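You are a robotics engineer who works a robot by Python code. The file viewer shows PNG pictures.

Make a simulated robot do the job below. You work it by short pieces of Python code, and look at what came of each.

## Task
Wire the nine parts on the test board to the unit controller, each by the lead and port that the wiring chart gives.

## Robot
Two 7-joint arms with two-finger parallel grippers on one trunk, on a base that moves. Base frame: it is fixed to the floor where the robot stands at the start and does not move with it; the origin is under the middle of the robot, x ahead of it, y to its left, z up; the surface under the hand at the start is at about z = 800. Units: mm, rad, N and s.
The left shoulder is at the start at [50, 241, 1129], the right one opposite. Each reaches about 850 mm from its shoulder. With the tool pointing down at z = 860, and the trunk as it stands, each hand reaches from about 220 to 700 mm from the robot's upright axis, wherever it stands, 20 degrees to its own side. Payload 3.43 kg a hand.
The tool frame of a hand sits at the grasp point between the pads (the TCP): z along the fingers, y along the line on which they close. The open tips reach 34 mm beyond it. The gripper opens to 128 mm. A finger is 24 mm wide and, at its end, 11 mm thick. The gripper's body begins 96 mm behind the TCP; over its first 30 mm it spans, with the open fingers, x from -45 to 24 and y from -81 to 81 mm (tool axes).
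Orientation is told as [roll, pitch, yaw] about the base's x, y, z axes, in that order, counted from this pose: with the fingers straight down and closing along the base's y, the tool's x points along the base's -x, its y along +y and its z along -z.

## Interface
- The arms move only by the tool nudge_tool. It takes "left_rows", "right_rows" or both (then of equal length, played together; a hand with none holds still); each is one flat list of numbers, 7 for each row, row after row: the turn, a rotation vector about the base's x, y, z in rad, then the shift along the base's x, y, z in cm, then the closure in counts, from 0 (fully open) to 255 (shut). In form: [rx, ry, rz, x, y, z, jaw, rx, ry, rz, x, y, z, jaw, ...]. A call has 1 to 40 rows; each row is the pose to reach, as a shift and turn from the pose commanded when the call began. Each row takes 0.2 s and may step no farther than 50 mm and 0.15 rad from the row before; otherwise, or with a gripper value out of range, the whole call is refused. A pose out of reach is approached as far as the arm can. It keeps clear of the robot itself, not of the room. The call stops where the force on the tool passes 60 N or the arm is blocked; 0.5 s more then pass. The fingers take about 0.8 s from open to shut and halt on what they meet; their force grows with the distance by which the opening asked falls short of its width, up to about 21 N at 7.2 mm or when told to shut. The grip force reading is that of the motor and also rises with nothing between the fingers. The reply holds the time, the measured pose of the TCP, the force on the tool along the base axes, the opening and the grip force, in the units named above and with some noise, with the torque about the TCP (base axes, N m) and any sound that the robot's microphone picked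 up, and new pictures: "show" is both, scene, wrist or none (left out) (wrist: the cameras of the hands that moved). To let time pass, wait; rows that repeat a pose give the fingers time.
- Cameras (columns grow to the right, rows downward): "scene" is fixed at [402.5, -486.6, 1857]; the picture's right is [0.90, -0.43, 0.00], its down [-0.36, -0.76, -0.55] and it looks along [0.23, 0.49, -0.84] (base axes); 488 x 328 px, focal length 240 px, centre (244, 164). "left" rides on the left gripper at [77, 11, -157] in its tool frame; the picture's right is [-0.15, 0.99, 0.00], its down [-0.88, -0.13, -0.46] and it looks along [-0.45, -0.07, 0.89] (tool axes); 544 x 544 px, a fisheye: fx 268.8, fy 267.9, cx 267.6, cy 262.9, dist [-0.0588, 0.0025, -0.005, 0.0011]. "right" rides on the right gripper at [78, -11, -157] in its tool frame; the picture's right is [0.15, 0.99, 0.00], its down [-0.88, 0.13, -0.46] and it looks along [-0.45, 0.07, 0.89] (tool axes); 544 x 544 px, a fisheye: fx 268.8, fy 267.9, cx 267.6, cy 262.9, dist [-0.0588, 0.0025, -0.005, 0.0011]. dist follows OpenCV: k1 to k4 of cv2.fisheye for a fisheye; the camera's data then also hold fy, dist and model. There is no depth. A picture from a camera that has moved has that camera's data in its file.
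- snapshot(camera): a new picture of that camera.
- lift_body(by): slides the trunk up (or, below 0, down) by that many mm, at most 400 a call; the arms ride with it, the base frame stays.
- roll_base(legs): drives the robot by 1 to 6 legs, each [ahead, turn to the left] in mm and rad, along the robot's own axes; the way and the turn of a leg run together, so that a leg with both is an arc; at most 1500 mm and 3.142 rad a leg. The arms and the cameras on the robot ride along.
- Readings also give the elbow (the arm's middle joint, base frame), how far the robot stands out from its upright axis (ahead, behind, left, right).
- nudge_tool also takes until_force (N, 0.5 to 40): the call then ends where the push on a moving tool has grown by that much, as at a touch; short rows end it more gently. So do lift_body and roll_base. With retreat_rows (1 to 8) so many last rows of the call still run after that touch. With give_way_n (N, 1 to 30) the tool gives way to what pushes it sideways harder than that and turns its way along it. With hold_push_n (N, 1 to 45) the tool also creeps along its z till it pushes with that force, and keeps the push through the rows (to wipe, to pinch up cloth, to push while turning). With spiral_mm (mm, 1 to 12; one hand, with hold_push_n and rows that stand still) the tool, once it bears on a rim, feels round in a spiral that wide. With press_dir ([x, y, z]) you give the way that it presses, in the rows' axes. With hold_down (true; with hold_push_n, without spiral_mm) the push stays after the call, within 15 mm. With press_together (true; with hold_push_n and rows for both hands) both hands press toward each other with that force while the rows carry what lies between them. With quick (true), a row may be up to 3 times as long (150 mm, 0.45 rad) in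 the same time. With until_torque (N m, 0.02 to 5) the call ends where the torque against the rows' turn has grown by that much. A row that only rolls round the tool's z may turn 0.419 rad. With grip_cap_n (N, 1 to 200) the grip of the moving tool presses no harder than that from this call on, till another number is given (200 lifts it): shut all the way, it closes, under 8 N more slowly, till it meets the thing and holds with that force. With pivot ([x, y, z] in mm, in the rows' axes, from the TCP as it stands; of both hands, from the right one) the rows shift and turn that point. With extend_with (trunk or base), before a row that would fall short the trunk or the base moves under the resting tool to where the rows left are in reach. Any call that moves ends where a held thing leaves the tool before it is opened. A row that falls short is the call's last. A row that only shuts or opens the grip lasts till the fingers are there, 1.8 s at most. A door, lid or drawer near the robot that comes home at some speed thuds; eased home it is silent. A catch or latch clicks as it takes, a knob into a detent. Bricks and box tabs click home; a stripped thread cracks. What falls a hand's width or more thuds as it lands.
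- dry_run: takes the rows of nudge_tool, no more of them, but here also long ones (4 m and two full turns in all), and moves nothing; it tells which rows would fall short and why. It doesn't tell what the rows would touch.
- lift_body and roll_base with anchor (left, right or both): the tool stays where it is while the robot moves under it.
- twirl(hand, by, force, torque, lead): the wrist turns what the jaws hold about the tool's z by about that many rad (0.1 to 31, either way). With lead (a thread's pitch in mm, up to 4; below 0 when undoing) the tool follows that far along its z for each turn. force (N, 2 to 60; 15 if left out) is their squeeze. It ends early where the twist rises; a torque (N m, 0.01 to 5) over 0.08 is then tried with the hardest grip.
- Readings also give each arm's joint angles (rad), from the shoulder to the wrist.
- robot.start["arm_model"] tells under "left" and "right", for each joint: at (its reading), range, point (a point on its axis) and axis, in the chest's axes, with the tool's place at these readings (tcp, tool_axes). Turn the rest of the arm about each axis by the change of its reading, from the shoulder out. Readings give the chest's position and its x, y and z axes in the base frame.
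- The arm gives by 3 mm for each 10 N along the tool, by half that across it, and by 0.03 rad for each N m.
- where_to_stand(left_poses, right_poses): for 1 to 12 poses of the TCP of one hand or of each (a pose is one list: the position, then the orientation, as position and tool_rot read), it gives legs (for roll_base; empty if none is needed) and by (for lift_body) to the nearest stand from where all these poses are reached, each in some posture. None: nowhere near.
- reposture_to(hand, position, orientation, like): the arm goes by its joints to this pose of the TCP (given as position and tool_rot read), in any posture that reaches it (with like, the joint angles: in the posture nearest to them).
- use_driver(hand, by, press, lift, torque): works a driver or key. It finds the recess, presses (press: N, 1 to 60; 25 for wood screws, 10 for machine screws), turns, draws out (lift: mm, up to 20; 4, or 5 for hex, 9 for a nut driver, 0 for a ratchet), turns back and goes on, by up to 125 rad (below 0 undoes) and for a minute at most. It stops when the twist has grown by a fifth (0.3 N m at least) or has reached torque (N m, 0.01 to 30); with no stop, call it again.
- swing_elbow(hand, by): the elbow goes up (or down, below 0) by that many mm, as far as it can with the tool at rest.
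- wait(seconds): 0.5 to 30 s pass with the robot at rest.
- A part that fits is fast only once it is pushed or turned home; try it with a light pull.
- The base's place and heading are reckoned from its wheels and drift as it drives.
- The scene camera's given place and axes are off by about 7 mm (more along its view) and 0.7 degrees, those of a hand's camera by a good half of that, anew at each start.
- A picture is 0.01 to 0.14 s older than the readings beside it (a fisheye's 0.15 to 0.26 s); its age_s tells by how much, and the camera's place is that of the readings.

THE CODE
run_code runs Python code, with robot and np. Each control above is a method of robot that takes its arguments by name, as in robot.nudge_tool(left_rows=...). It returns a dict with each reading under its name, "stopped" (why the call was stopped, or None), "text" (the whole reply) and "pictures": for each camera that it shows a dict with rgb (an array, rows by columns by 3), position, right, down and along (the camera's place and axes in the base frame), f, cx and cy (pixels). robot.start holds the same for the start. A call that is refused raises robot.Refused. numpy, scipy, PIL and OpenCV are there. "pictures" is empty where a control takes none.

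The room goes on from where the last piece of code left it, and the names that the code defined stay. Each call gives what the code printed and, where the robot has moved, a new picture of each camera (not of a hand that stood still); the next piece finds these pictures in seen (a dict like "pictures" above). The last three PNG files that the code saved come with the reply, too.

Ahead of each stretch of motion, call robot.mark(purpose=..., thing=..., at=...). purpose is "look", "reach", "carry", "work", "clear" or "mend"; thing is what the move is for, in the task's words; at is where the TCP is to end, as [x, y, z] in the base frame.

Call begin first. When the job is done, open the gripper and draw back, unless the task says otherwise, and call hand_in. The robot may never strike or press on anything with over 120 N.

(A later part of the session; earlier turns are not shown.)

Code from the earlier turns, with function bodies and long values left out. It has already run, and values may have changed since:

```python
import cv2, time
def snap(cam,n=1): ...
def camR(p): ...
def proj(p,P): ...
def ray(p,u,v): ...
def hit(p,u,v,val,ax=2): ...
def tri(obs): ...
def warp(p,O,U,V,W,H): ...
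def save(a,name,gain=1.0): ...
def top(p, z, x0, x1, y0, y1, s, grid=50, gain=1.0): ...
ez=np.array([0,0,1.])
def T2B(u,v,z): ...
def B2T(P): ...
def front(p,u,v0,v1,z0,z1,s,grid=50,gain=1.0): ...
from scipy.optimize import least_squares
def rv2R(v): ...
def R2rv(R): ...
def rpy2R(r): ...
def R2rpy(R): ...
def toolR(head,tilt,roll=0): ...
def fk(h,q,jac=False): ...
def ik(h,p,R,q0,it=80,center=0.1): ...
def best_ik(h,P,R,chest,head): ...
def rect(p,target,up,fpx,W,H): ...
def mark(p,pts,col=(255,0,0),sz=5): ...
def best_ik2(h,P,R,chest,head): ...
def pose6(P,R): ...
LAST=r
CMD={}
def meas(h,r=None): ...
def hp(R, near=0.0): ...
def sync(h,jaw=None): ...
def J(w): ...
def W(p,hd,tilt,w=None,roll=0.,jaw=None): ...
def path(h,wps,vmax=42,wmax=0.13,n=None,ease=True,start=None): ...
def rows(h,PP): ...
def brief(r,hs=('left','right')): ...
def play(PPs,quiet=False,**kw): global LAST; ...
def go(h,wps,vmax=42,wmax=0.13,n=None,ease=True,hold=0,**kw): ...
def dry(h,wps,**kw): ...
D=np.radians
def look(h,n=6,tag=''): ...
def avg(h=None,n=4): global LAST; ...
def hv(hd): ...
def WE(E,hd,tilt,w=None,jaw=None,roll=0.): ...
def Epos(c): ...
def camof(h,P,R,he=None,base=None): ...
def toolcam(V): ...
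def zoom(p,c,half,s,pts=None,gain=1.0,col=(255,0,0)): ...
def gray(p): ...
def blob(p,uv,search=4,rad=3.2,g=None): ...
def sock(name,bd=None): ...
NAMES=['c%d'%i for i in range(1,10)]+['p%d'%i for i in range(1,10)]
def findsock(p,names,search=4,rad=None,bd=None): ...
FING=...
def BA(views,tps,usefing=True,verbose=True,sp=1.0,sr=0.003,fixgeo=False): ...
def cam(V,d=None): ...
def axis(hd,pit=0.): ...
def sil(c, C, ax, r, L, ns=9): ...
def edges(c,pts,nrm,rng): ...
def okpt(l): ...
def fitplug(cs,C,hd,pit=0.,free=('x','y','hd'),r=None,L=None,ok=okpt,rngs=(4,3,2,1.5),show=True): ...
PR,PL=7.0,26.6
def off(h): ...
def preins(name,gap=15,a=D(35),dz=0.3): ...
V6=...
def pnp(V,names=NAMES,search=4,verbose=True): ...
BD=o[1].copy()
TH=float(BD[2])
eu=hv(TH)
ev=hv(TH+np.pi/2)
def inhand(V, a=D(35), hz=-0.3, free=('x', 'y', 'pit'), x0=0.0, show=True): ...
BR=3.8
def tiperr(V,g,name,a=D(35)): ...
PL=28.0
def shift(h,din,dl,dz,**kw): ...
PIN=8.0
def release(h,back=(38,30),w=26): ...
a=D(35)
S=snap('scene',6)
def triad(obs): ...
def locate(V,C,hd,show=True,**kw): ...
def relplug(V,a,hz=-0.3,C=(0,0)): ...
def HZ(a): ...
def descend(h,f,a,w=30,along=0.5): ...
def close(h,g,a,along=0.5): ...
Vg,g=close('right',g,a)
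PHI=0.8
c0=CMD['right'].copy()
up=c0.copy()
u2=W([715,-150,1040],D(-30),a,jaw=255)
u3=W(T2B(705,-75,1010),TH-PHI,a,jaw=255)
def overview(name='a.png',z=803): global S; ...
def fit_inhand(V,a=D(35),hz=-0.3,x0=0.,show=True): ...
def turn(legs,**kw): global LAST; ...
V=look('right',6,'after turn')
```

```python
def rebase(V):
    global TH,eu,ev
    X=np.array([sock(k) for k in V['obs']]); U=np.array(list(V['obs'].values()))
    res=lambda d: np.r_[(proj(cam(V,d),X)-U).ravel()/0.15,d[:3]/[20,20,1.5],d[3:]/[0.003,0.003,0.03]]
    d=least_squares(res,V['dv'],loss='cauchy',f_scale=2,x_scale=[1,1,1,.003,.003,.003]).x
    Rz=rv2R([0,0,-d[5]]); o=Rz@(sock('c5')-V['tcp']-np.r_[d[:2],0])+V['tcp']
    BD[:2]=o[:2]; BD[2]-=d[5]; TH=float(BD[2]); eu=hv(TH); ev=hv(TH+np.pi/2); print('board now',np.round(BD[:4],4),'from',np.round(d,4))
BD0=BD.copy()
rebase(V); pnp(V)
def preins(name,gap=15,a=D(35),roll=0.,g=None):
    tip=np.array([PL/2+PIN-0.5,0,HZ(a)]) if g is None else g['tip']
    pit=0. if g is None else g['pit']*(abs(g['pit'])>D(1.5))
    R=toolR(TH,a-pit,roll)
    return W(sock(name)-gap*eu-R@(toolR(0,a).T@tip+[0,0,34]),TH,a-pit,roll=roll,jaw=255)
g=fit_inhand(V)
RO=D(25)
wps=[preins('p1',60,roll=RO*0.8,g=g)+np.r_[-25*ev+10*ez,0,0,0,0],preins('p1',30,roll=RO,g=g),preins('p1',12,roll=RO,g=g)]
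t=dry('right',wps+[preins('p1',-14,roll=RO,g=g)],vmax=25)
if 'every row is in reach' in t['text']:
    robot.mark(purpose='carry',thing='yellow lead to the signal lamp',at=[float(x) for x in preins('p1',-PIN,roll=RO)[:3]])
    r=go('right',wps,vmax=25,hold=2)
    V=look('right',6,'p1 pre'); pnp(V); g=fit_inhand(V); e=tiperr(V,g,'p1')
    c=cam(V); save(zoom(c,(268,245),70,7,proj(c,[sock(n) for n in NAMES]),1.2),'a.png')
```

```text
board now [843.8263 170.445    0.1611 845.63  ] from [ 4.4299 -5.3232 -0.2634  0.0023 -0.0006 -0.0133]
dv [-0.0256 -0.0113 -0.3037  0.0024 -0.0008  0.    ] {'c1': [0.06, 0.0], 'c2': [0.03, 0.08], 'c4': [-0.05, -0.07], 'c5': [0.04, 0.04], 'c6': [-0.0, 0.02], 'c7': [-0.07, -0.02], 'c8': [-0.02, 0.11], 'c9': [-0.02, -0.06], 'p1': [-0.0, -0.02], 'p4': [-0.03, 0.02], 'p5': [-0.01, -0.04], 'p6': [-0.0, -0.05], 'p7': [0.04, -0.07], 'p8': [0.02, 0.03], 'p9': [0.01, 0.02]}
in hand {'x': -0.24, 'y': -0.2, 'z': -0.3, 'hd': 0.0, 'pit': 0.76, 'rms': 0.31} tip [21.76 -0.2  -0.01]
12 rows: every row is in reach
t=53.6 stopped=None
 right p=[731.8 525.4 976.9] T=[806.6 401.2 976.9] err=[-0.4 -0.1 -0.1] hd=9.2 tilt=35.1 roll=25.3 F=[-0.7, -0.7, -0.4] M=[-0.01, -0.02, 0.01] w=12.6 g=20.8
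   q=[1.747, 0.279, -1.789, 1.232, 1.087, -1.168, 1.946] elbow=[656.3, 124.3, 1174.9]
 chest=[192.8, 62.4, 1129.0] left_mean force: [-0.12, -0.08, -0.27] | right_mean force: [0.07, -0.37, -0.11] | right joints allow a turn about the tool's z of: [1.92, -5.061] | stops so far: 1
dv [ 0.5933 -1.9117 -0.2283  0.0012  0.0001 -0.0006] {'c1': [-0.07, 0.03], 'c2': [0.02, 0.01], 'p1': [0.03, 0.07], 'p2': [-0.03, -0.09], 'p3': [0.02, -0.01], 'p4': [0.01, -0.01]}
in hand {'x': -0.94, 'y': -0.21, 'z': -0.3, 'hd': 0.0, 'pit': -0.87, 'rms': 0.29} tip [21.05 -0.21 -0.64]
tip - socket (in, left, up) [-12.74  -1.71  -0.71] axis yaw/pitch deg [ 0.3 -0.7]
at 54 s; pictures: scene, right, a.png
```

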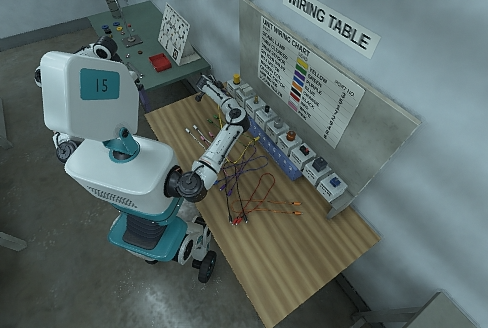

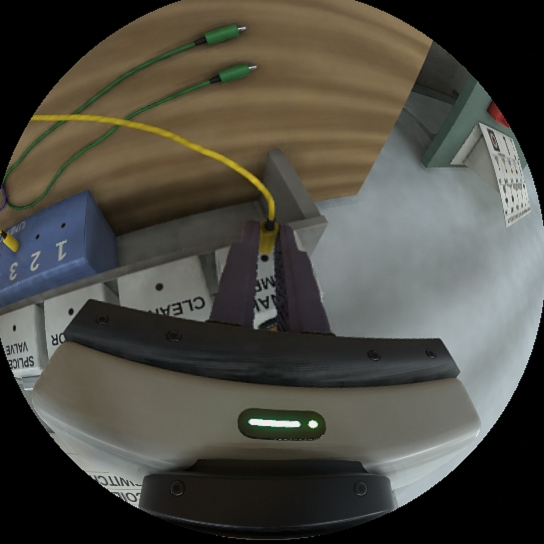

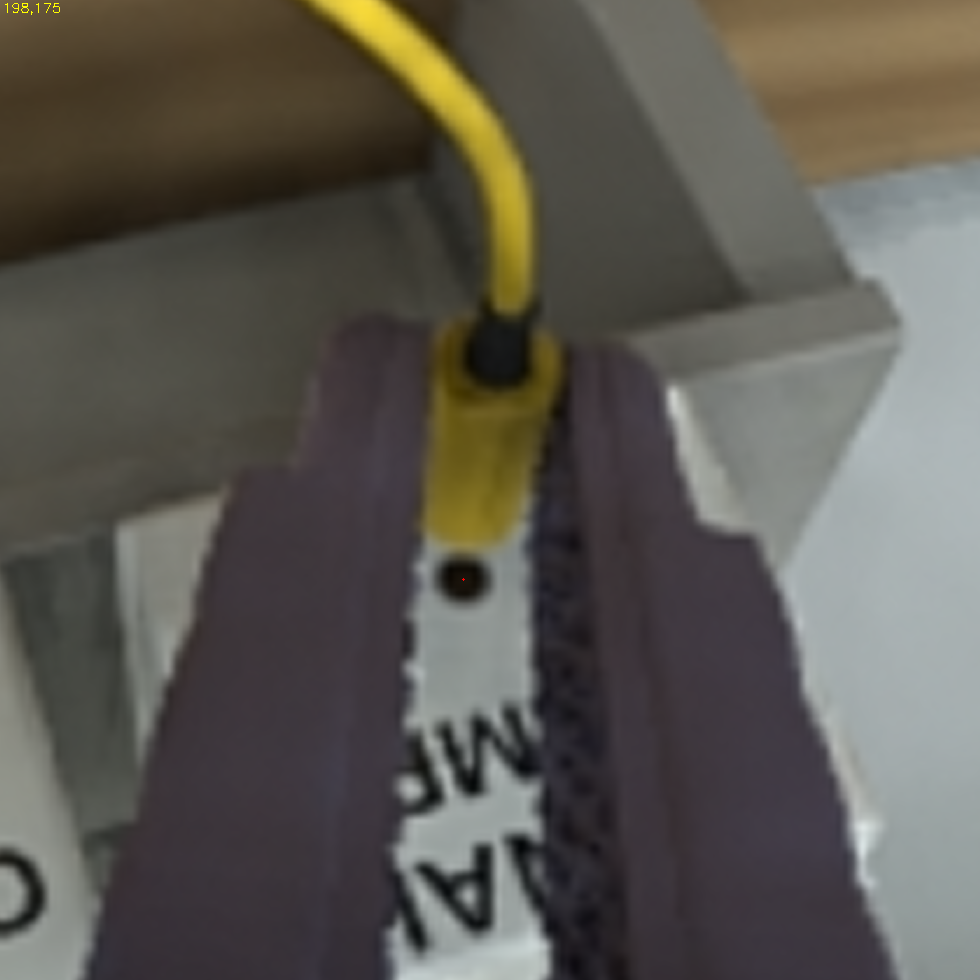

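```python
def measure(h,name,a,skip=True,gfix=None,tag=''):
    V=look(h,4,name+tag); i=int(name[1])
    names=[n for n in NAMES if n not in DONE and not(skip and n==name)]
    pnp(V,names,verbose=False); g=fit_inhand(V,a,HZ(a)) if gfix is None else gfix
    c=cam(V); rms=np.sqrt(np.mean([np.sum((proj(c,sock(k))-v)**2) for k,v in V['obs'].items()]))
    print(' sockets',list(V['obs']),'rms %.2f'%rms,'dv',np.round(V['dv'],3)); e=tiperr(V,g,name,a); return V,g,e
DONE=['c3']
def push(h,e,force=14,extra=6):
    # straight push; the side error is taken out in the first rows
    tot=-e[0]+PIN+extra; ds=np.arange(1.5,tot+1.4,1.5)
    PP=np.array([shift(h,min(d,tot),-e[1]*min(1,(k+1)/1),-e[2]*min(1,(k+1)/1)) for k,d in enumerate(ds)])
    o=CMD[h][3:6].copy(); r=play({h:PP},until_force=force); CMD[h][3:6]=o
    return r
robot.mark(purpose='work',thing='press the yellow plug into the signal lamp',at=[float(x) for x in preins('p1',-PIN,roll=RO)[:3]])
r=go('right',[shift('right',-e[0]-3,-e[1],-e[2]-0.15)],vmax=8,hold=2,quiet=True)
V,g,e=measure('right','p1',a)
r=push('right',e)
V,g,e=measure('right','p1',a)
c=cam(V); save(zoom(c,(268,245),40,12,proj(c,[sock(n) for n in NAMES]),1.2),'a.png')
```

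```text
in hand {'x': -0.57, 'y': -0.18, 'z': -0.28, 'hd': 0.0, 'pit': 0.05, 'rms': 0.31} tip [21.43 -0.18 -0.26]
 sockets ['c1', 'c2', 'p2', 'p3'] rms 0.03 dv [-0.632 -1.87  -0.06   0.001 -0.    -0.002]
tip - socket (in, left, up) [-2.37  0.65 -0.09] axis yaw/pitch deg [-0.1  0.2]
t=58.2 stopped=None
 right p=[752.  531.4 978.1] T=[827.5 403.9 978.1] err=[-5.8  0.6  0.5] hd=9.2 tilt=34.3 roll=24.9 F=[-7.7, -5.2, -0.5] M=[-0.15, 0.23, -0.01] w=12.6 g=21.4
   q=[1.728, 0.269, -1.766, 1.131, 1.121, -1.138, 1.847] elbow=[650.6, 128.5, 1172.0]
 chest=[192.6, 62.2, 1126.7] right joints allow a turn about the tool's z of: [1.222, -4.887] | heard: snap | stops so far: 1
in hand {'x': -0.46, 'y': -0.34, 'z': -0.28, 'hd': 0.0, 'pit': 0.73, 'rms': 0.3} tip [21.54 -0.34 -0.  ]
 sockets ['c1', 'c2', 'p2', 'p3'] rms 0.03 dv [-0.731 -2.952 -0.824  0.002 -0.001 -0.001]
tip - socket (in, left, up) [ 6.79 -0.21 -0.19] axis yaw/pitch deg [-0.1  0. ]
at 58 s; pictures: scene, right, a.png
```

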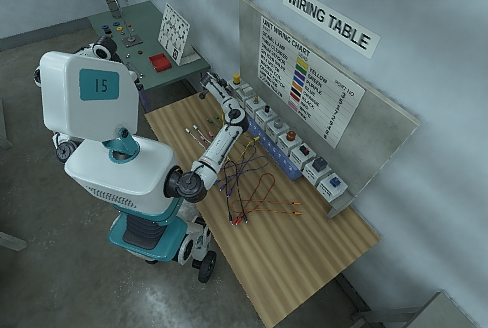

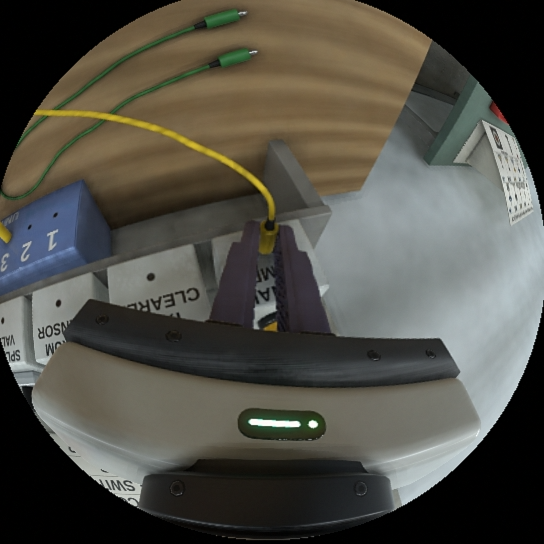

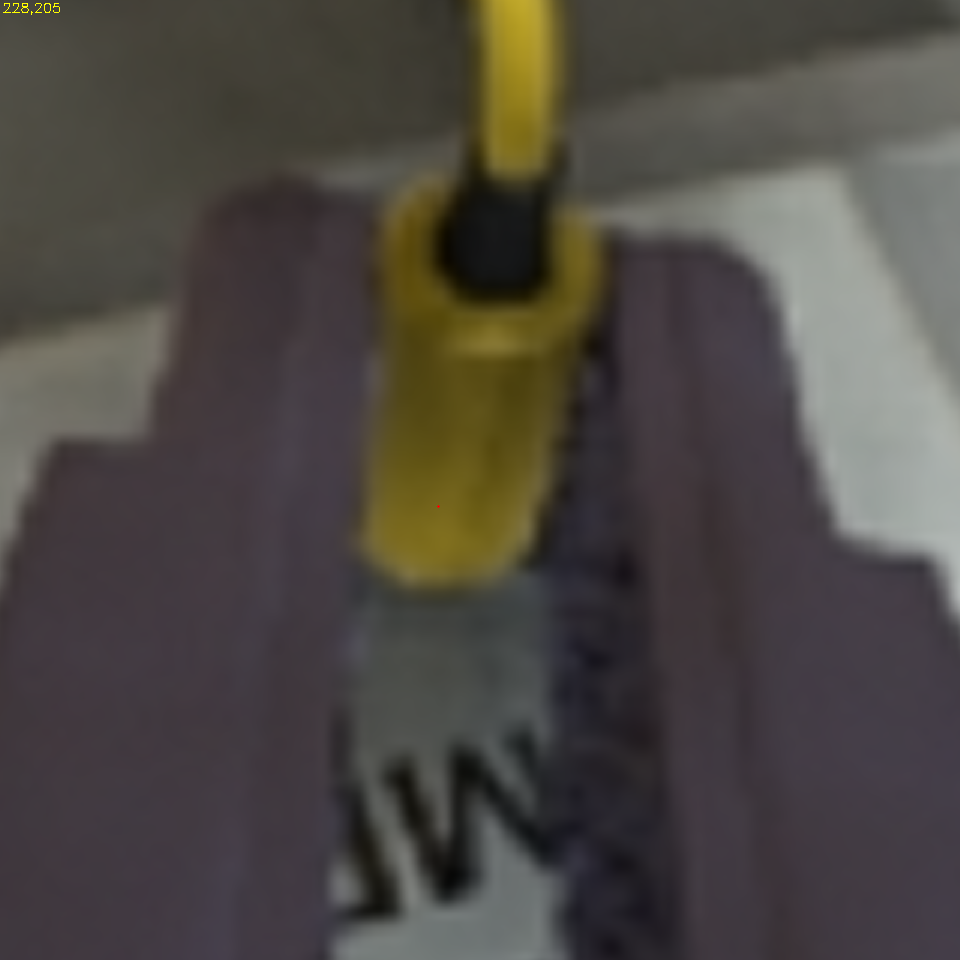

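```python
r=go('right',[shift('right',3,-1.5,0)],n=2,hold=2)
V,g,e=measure('right','p1',a)
robot.mark(purpose='work',thing='light pull on the yellow plug in the signal lamp',at=[float(x) for x in meas('right')[0]])
p,_=meas('right'); c=CMD['right'].copy(); c[:3]=p-2.5*eu
r=go('right',[c],n=3,ease=False,hold=3)
V,g,e=measure('right','p1',a)
overview()
```

```text
t=59.2 stopped=None
 right p=[752.4 531.2 978.2] T=[827.9 403.7 978.2] err=[-8.6  1.4  0.6] hd=9.4 tilt=33.9 roll=25.1 F=[-12.8, -4.3, -1.6] M=[-0.11, 0.33, 0.07] w=12.6 g=21.4
   q=[1.726, 0.276, -1.761, 1.131, 1.127, -1.133, 1.833] elbow=[654.1, 127.9, 1171.1]
 chest=[192.1, 62.4, 1126.6] left_mean force: [0.07, -0.21, 0.16] | right_mean force: [-12.89, -4.9, -1.07] | right joints allow a turn about the tool's z of: [1.222, -4.887] | stops so far: 1
in hand {'x': -0.39, 'y': -0.23, 'z': -0.28, 'hd': 0.0, 'pit': 1.19, 'rms': 0.3} tip [21.61 -0.23  0.17]
 sockets ['c1', 'c2', 'p2', 'p3'] rms 0.04 dv [ 0.481 -2.789 -0.879  0.    -0.002 -0.001]
tip - socket (in, left, up) [ 8.25 -0.14 -0.09] axis yaw/pitch deg [0.1 0.2]
t=60.5 stopped=None
 right p=[751.6 531.5 977.7] T=[827.1 404.1 977.7] err=[ 1.7  0.7 -0.5] hd=9.0 tilt=35.0 roll=25.0 F=[3.6, -2.0, -1.7] M=[-0.03, -0.01, -0.08] w=12.6 g=20.9
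   q=[1.742, 0.264, -1.794, 1.143, 1.117, -1.134, 1.878] elbow=[650.4, 126.3, 1175.7]
 chest=[192.9, 62.9, 1128.1] left_mean force: [-0.1, 0.22, 0.31] | right_mean force: [2.95, -0.98, -1.58] | right joints allow a turn about the tool's z of: [1.222, -4.887] | stops so far: 1
in hand {'x': -0.58, 'y': -0.23, 'z': -0.28, 'hd': 0.0, 'pit': 0.05, 'rms': 0.28} tip [21.42 -0.23 -0.26]
 sockets ['c1', 'c2', 'p2', 'p3'] rms 0.02 dv [ 0.861 -2.75  -0.8    0.001 -0.     0.   ]
tip - socket (in, left, up) [ 8.28 -0.17 -0.27] axis yaw/pitch deg [-0.3  0.1]
at 61 s; pictures: scene, a.png
```

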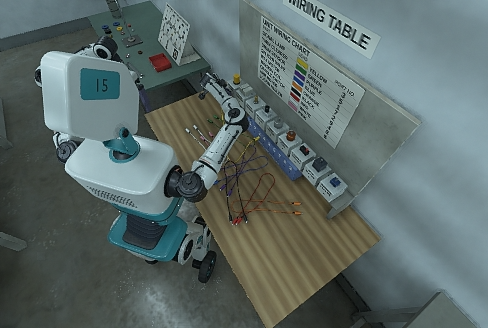

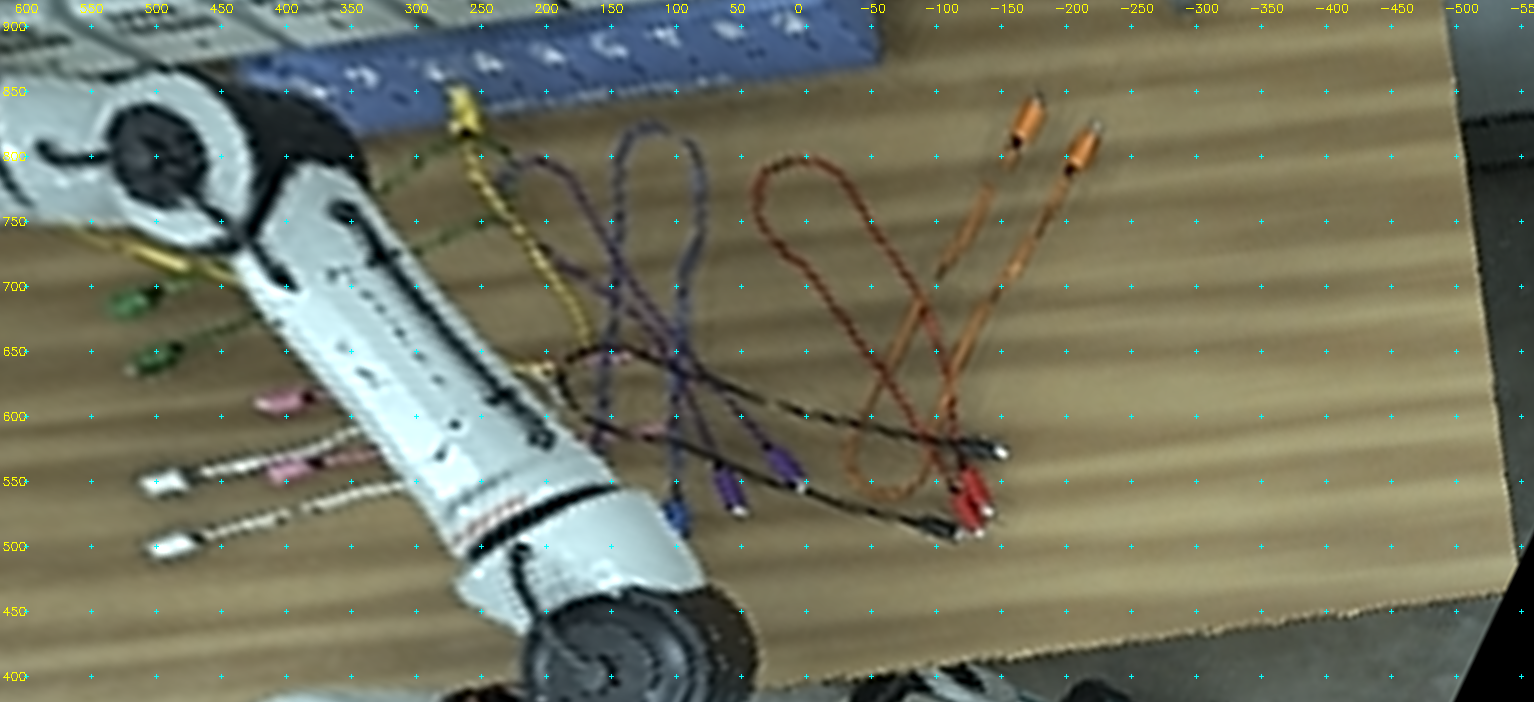

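```python
DONE.append('p1')
def release(h,w=26):
    c=CMD[h].copy(); c[6]=J(w); c[:3]=meas(h)[0]
    z=toolR(*c[3:6])[:,2]; up=-z-eu*(-z@eu); up/=np.linalg.norm(up)
    b=c.copy(); b[:3]+=-22*eu+36*up
    robot.mark(purpose='clear',thing='let go of the plug',at=[float(x) for x in b[:3]])
    r=play({h:np.array([c,c,c])},quiet=True); print('opened',r[h+'_grip_width'],r[h+'_force'])
    return b
b=release('right')
r=go('right',[b,W(T2B(690,270,1060),TH+D(10),D(30),36)],vmax=38)
robot.mark(purpose='reach',thing='black lead',at=[580,-110,835])
r=turn([[0,-0.715]])
avg(n=1); V=look('right',6,'after turn back'); V['dv']=np.zeros(6)
pnp(V,[n for n in NAMES if n not in DONE],search=7)
overview()
```

```text
opened 26.4 [0.1, -0.2, 0.1]
t=63.6 stopped=None
 right p=[ 637.5  378.  1059.8] T=[ 689.9  270.9 1059.8] err=[-0.3  0.8 -0.2] hd=19.2 tilt=30.1 roll=-0.0 F=[0.2, -0.5, 0.1] M=[-0.01, 0.01, 0.0] w=35.4 g=0.0
   q=[2.04, 0.417, -1.724, 1.691, 1.482, -1.663, 1.74] elbow=[660.2, 69.6, 1258.2]
 chest=[192.4, 62.9, 1128.4] right joints allow a turn about the tool's z of: [1.222, -4.712] | stops so far: 1
t=66.2 stopped=None
 left p=[ 507.4  264.9 1158.8] T=[ 543.3  180.1 1158.8] err=[0. 0. 0.] hd=7.3 tilt=-0.1 roll=-0.1 F=[-0.4, 0.5, -0.9] M=[0.03, -0.01, -0.02] w=128.1 g=0.1
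   q=[2.135, 0.686, -1.339, 1.845, 2.197, -1.972, 1.346] elbow=[398.6, 515.0, 1268.1]
 right p=[ 734.1    0.5 1059.6] T=[ 724.7 -117.2 1059.6] err=[0. 0. 0.] hd=-22.7 tilt=30.0 roll=-0.1 F=[0.3, -0.1, 0.1] M=[0.0, 0.0, 0.0] w=35.4 g=0.0
   q=[2.037, 0.417, -1.724, 1.691, 1.482, -1.663, 1.738] elbow=[547.2, -242.7, 1255.7]
 chest=[192.5, 62.8, 1128.4] stops so far: 1
[194.2, 62.8, 0.129]
dv [ 1.2098  5.1929 -0.8322  0.0016 -0.002   0.0133] {'c1': [-0.04, -0.02], 'c2': [0.11, 0.02], 'c4': [0.03, 0.01], 'c5': [0.04, -0.05], 'c6': [0.08, -0.01], 'c7': [0.09, -0.01], 'c8': [0.01, 0.04], 'c9': [0.11, -0.0], 'p3': [-0.05, 0.0], 'p4': [-0.08, -0.05], 'p5': [-0.1, -0.01], 'p6': [-0.03, -0.0], 'p7': [-0.09, 0.02], 'p9': [-0.04, 0.05]}
at 67 s; pictures: scene, right, left, a.png
```

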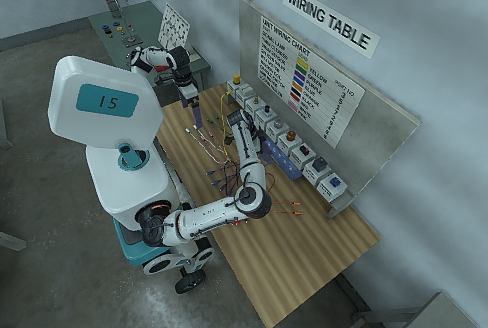

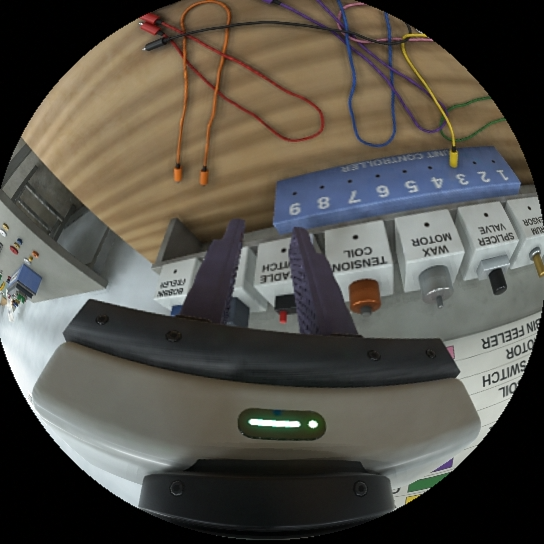

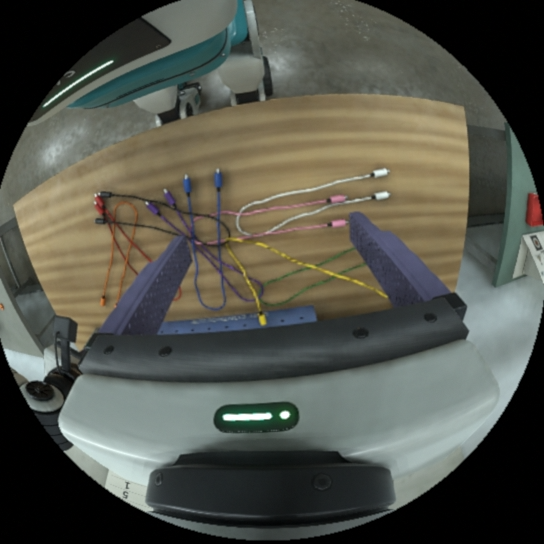

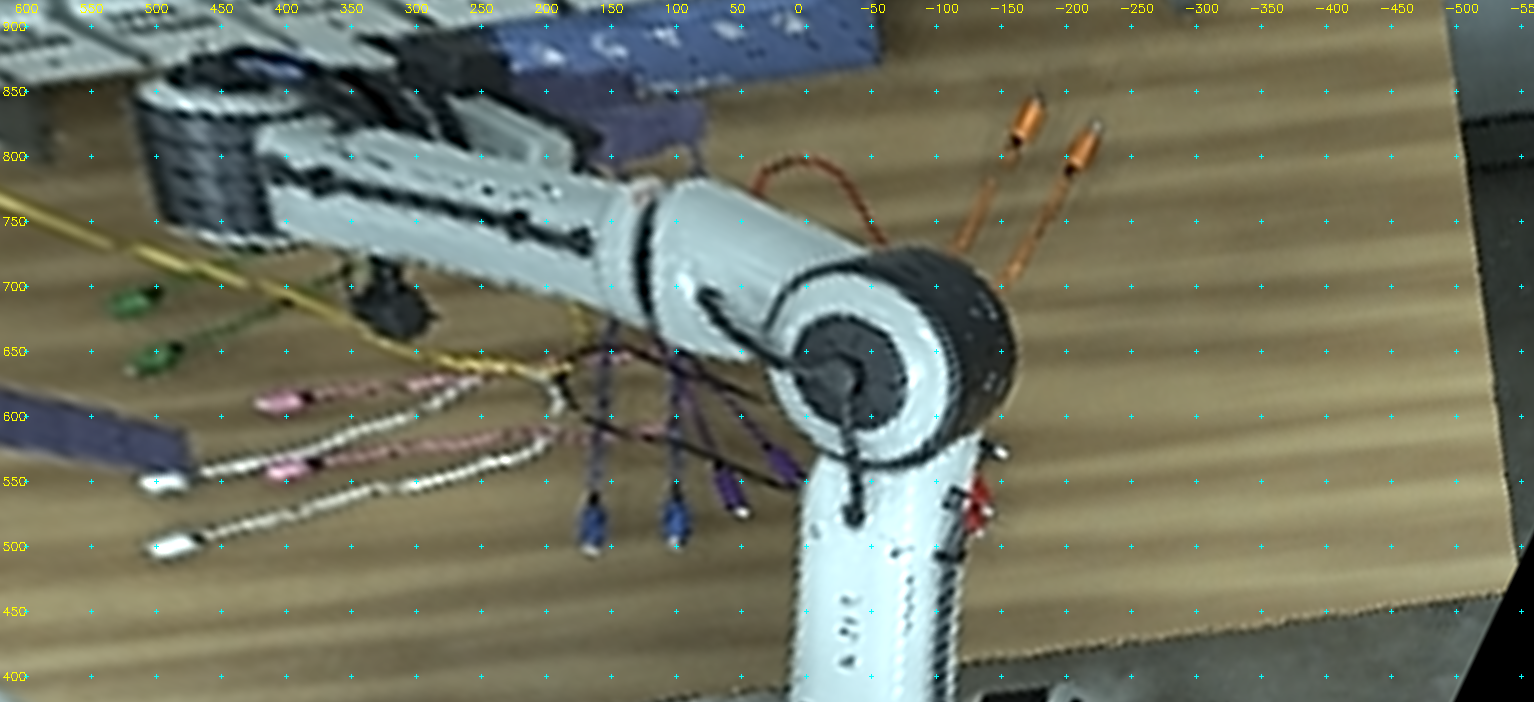

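```python
rebase(V); pnp(V,[n for n in NAMES if n not in DONE],verbose=False); VR=V
VL=look('left',8,'high2'); pnp(VL,['c1','c2','c4','c5','c6','c7'],search=3)
save(top(cam(VR),805,470,880,-260,330,2.5,gain=1.2),'a.png')
save(top(cam(VL),805,440,800,-260,560,1.9,gain=1.1),'b.png')
ims=[]
for sg in [-1,1]:
    tc=toolcam(VL); w=128+3
    pts=proj(tc,[[12,sg*w/2,34.5],[-12,sg*w/2,34.5]])
    ims.append(zoom(VL,(pts[0]+pts[1])/2,25,12,pts,1.3)); print(pts)
save(np.hstack(ims),'c.png')
```

```text
board now [844.7466 163.782    0.1478 845.63  ] from [ 1.2643  5.2029 -0.7942  0.0015 -0.0017  0.0133]
dv [ 1.2753 -0.4106  1.1447  0.0003 -0.0013 -0.001 ] {'c1': [-0.03, -0.01], 'c2': [0.04, 0.02], 'c4': [-0.01, -0.05], 'c5': [-0.02, 0.14], 'c6': [0.05, 0.01], 'c7': [-0.02, -0.07]}
[[182.3148189  236.00307003]
 [189.77744599 262.18497223]]
[[346.77656783 213.66923719]
 [347.63527513 241.75868259]]
at 67 s; pictures: a.png, b.png, c.png
```

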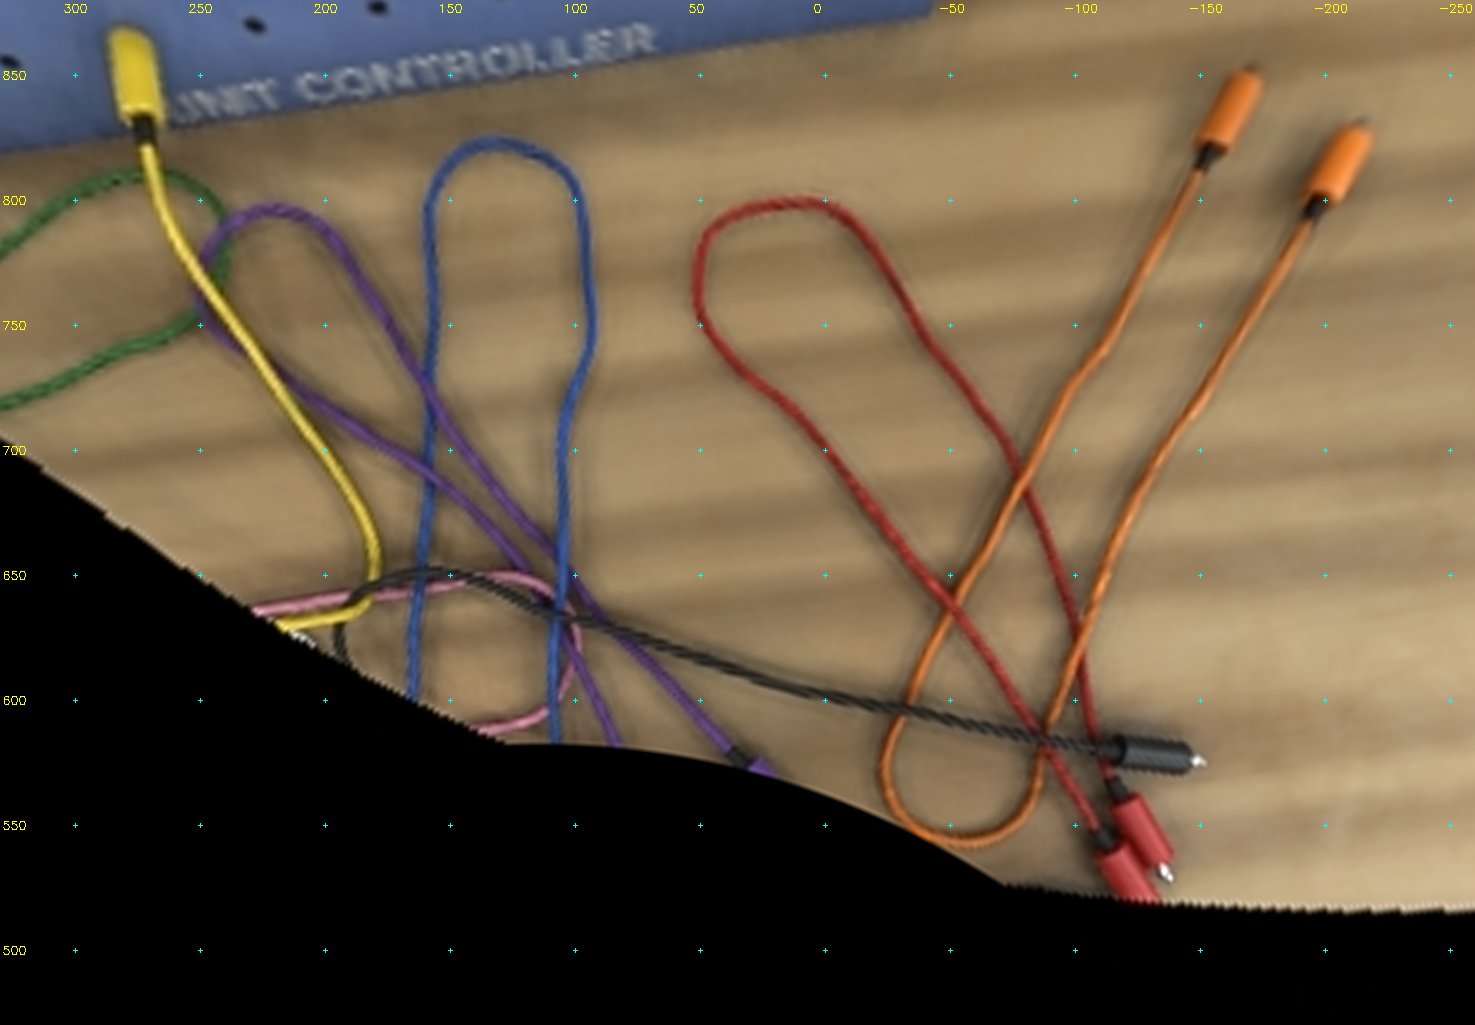

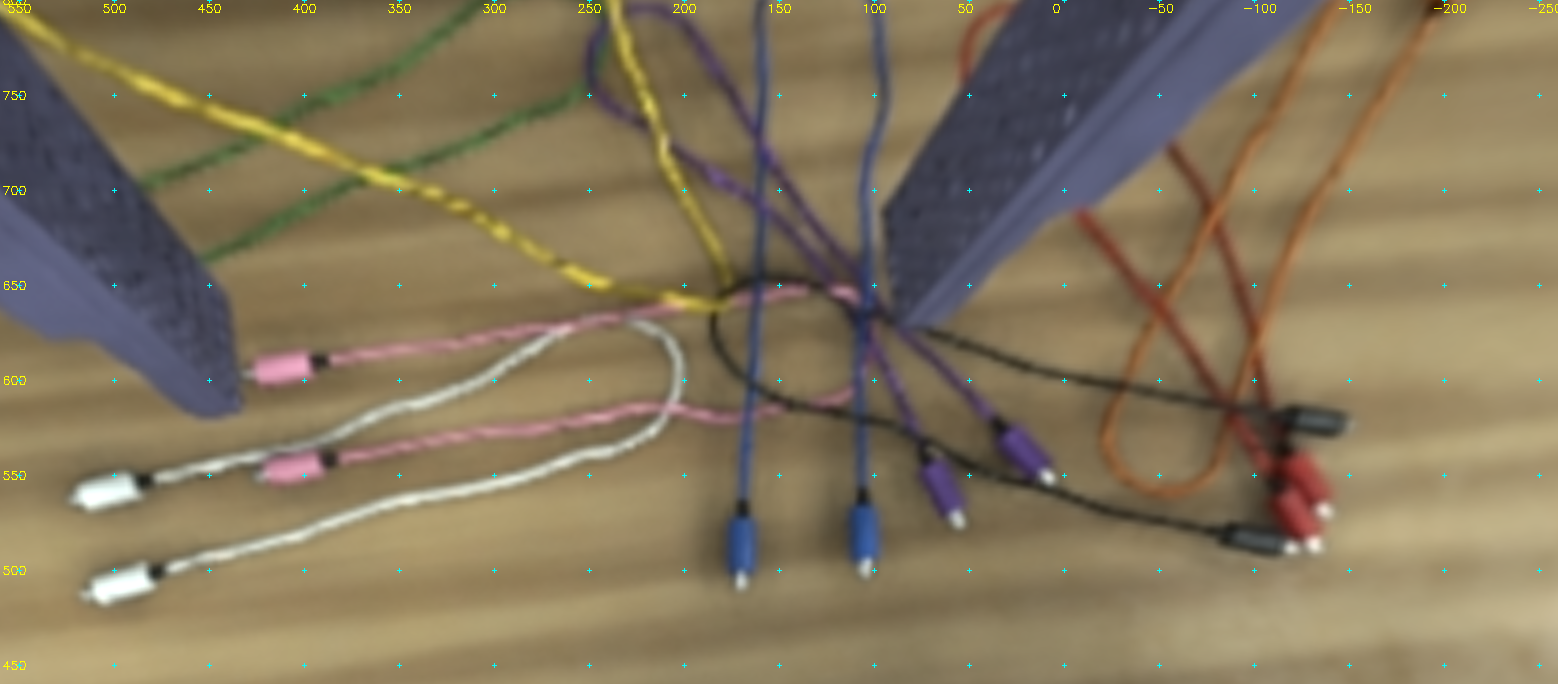

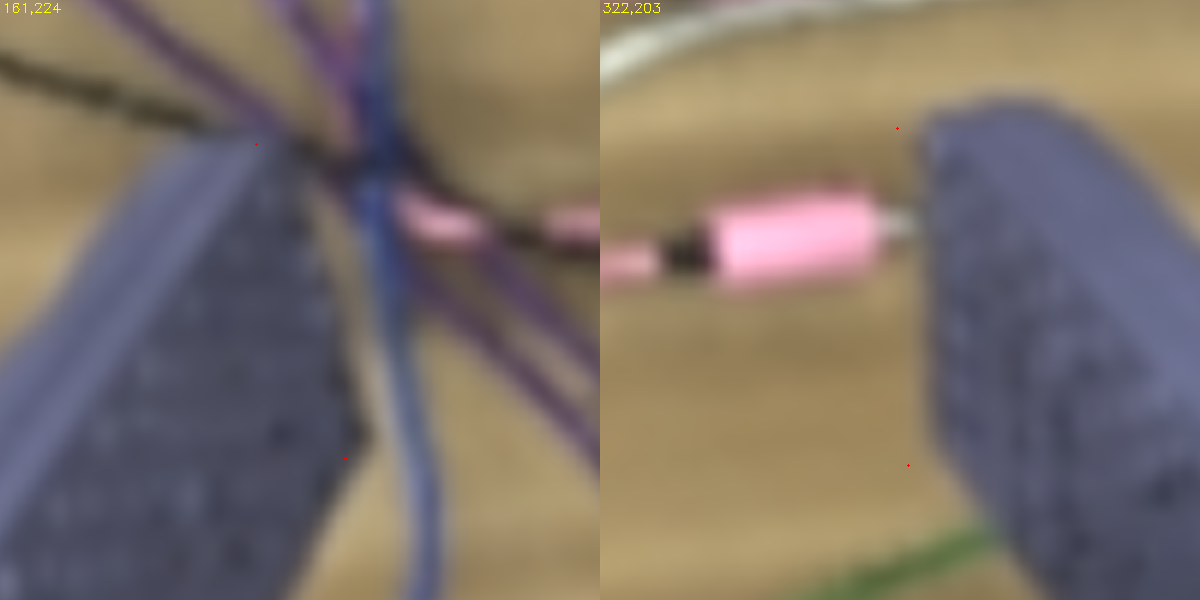

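```python
FING['left']=[(128,-1,12,(184.6,235.1)),(128,-1,-12,(192.25,260.7)),(128,1,12,(348.8,212.75)),(128,1,-12,(349.75,240.25))]
def both(wl,wr,hold=2,vmax=42,wmax=0.13,dryrun=False,**kw):
    nl=len(path('left',wl,vmax,wmax)); nr=len(path('right',wr,vmax,wmax)); n=max(nl,nr)
    def pad(PP,n): return np.vstack([PP]+[PP[-1:]]*(n-len(PP)))
    PPs={'left':pad(path('left',wl,vmax,wmax),n+hold),'right':pad(path('right',wr,vmax,wmax),n+hold)}
    t=robot.dry_run(**{h+'_rows':rows(h,PP) for h,PP in PPs.items()}); print(n,'rows',t['text'])
    if dryrun or 'every row is in reach' not in t['text']: return None
    return play(PPs,**kw)
def pregrasp(C,hd,a,w=34,hgt=42): return WE(np.r_[C[:2],807+hgt]-14*hv(hd),hd,a,w)
a=D(35); hd=D(-100); C=np.array([515,-101,807.])
pre=pregrasp(C,hd,a,30)
park=W(T2B(500,-400,1090),D(25),D(15),36)
m1=W([510,90,1020],D(-55),D(20),60)
g0=WE(C,hd,a,30); up=g0.copy(); up[2]+=110
t=dry('left',[m1,pre,g0,up,W(T2B(700,-130,950),D(-30),a,30,roll=D(-10)),preins('c9',40,roll=D(-25)),preins('c9',-17,roll=D(-25))])
robot.mark(purpose='reach',thing='black lead, first plug',at=[float(x) for x in g0[:3]])
r=both([m1,pre],[park])
if r:
    V=look('left',6,'kB pre'); save(top(cam(V),806,460,640,-200,0,6,grid=10,gain=1.2),'a.png')
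    save(zoom(V,(268,225),60,8,gain=1.3),'b.png')
```

```text
39 rows: left hand would fall short: row 22, 23, 24, 25, 26, 27, 28, 29, 30, 31, 32, 33, 34 (row 22: the arm would meet the other arm; short by 21.0 mm and 0.122 rad; another posture of the arm reaches the last pose; with extend_with the robot looks for a place from which the rows are in reach)
18 rows every row is in reach
t=70.8 stopped=None
 left p=[521.  -68.3 877.3] T=[ 505.3 -144.3  877.3] err=[ 0.2 -0.3  0.4] hd=-100.1 tilt=34.9 roll=0.1 F=[0.2, 0.2, -0.3] M=[-0.01, 0.0, 0.03] w=30.0 g=0.0
   q=[1.414, 0.12, -1.602, 1.782, 1.55, -0.958, -0.253] elbow=[516.1, 364.8, 1078.3]
 right p=[ 553.7 -323.  1088.9] T=[ 500.1 -401.  1088.9] err=[ 0.3 -1.  -1.1] hd=25.0 tilt=15.3 roll=0.1 F=[-0.4, 0.2, 0.0] M=[-0.03, 0.01, 0.03] w=35.4 g=0.2
   q=[2.171, 1.658, -1.424, 2.082, 1.878, -1.974, 0.206] elbow=[308.2, -480.0, 1124.9]
 chest=[192.5, 62.9, 1127.8] left_mean force: [-0.05, -0.39, 0.16] | right_mean force: [-0.01, -0.05, -0.06] | left joints allow a turn about the tool's z of: [2.618, -3.316] | right joints allow a turn about the tool's z of: [2.793, -3.142] | stops so far: 1
at 71 s; pictures: scene, right, left, a.png, b.png
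```

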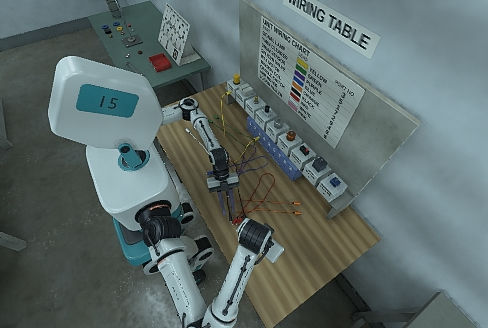

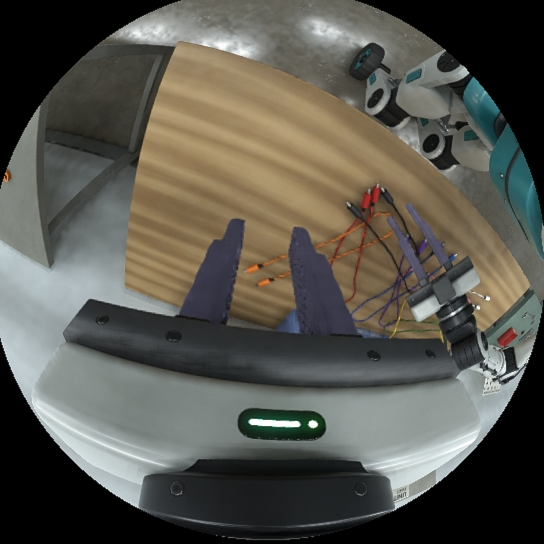

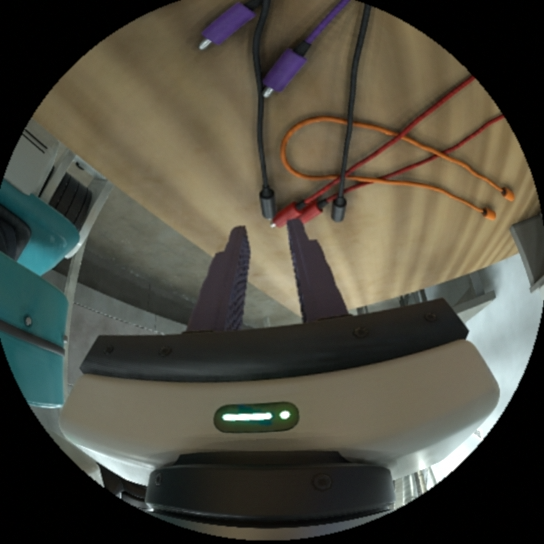

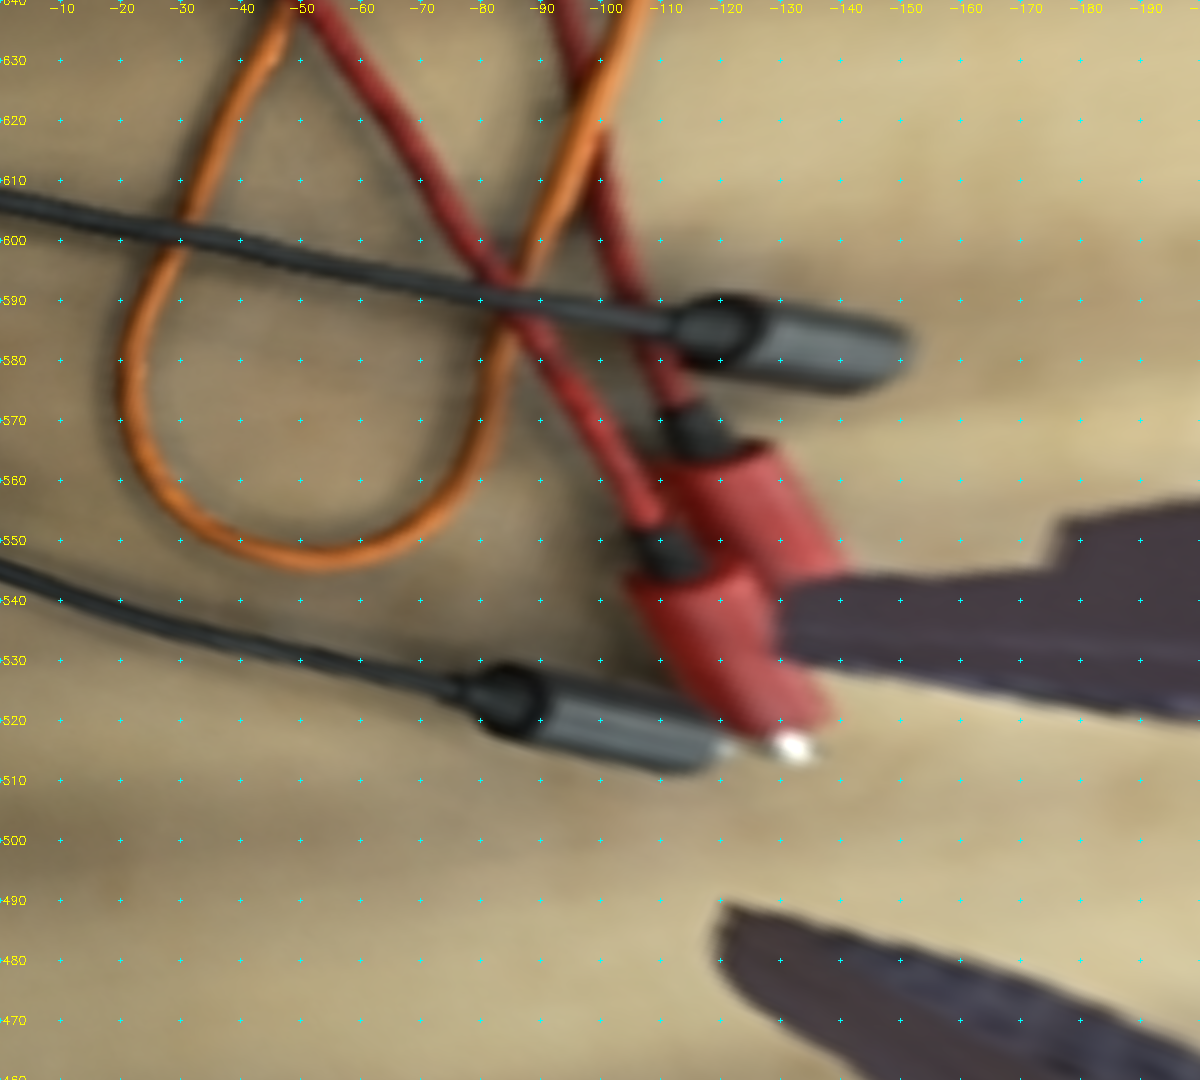

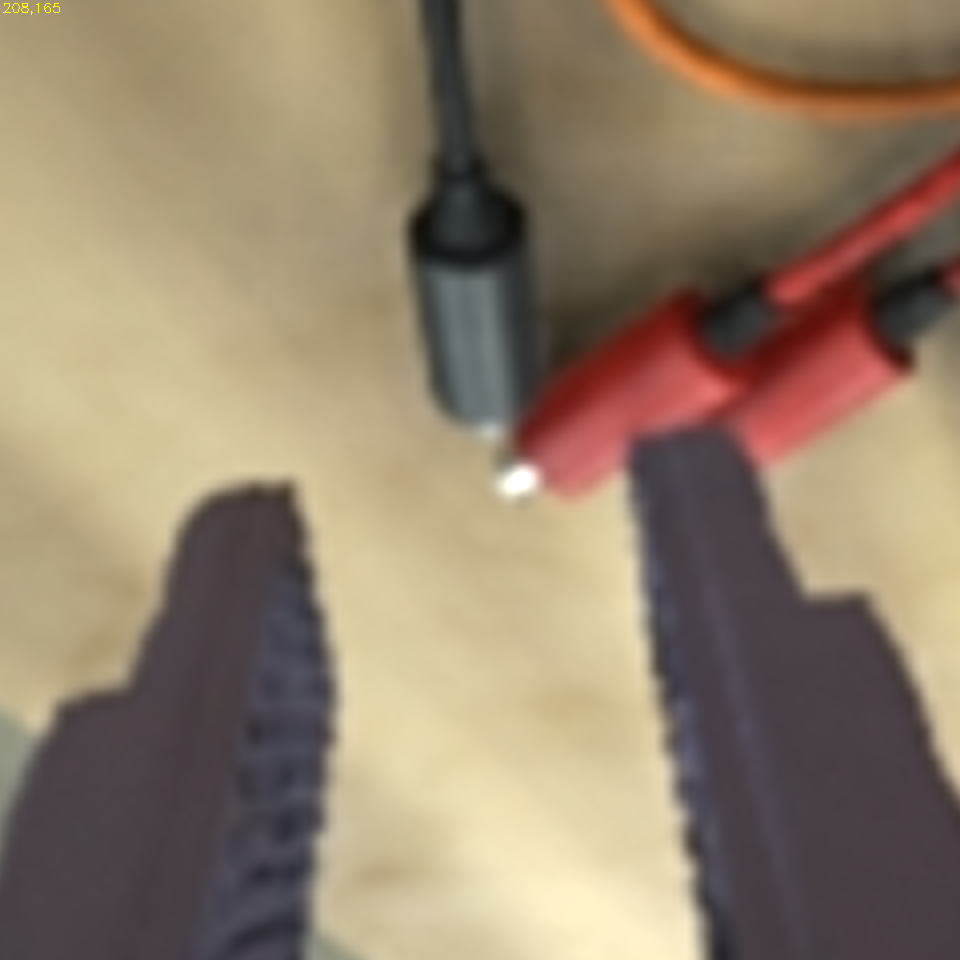

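```python
FING['left']+=[(30,-1,12,(244.6,225.5)),(30,1,12,(286.75,220.0))]
VK=V; VP=look('right',6,'parked')
TP2={'oA2':[815.9,-152,807],'oB2':[795.8,-195.5,807],'rA2':[545,-111,807],'rB2':[565,-116,807],'uA2':[577,34,807],'uB2':[563,73,807]}
ims=[]
for p in [VR,VL,VK,VP]:
    p['tp']={}; row=[]; c=cam(p)
    for k,X in TP2.items():
        uv=proj(c,X); d=np.linalg.norm(X-c['position']); b=blob(c,uv,4,268*4/d+1.2,c['rgb'].max(2))
        if b is not None: p['tp'][k]=b[0]
        row.append(zoom(p,uv,16,8,[b[0]] if b else None,col=(0,255,255),gain=1.3))
    ims.append(np.hstack(row))
save(np.vstack(ims),'a.png')
```

```text
at 71 s; pictures: a.png
```

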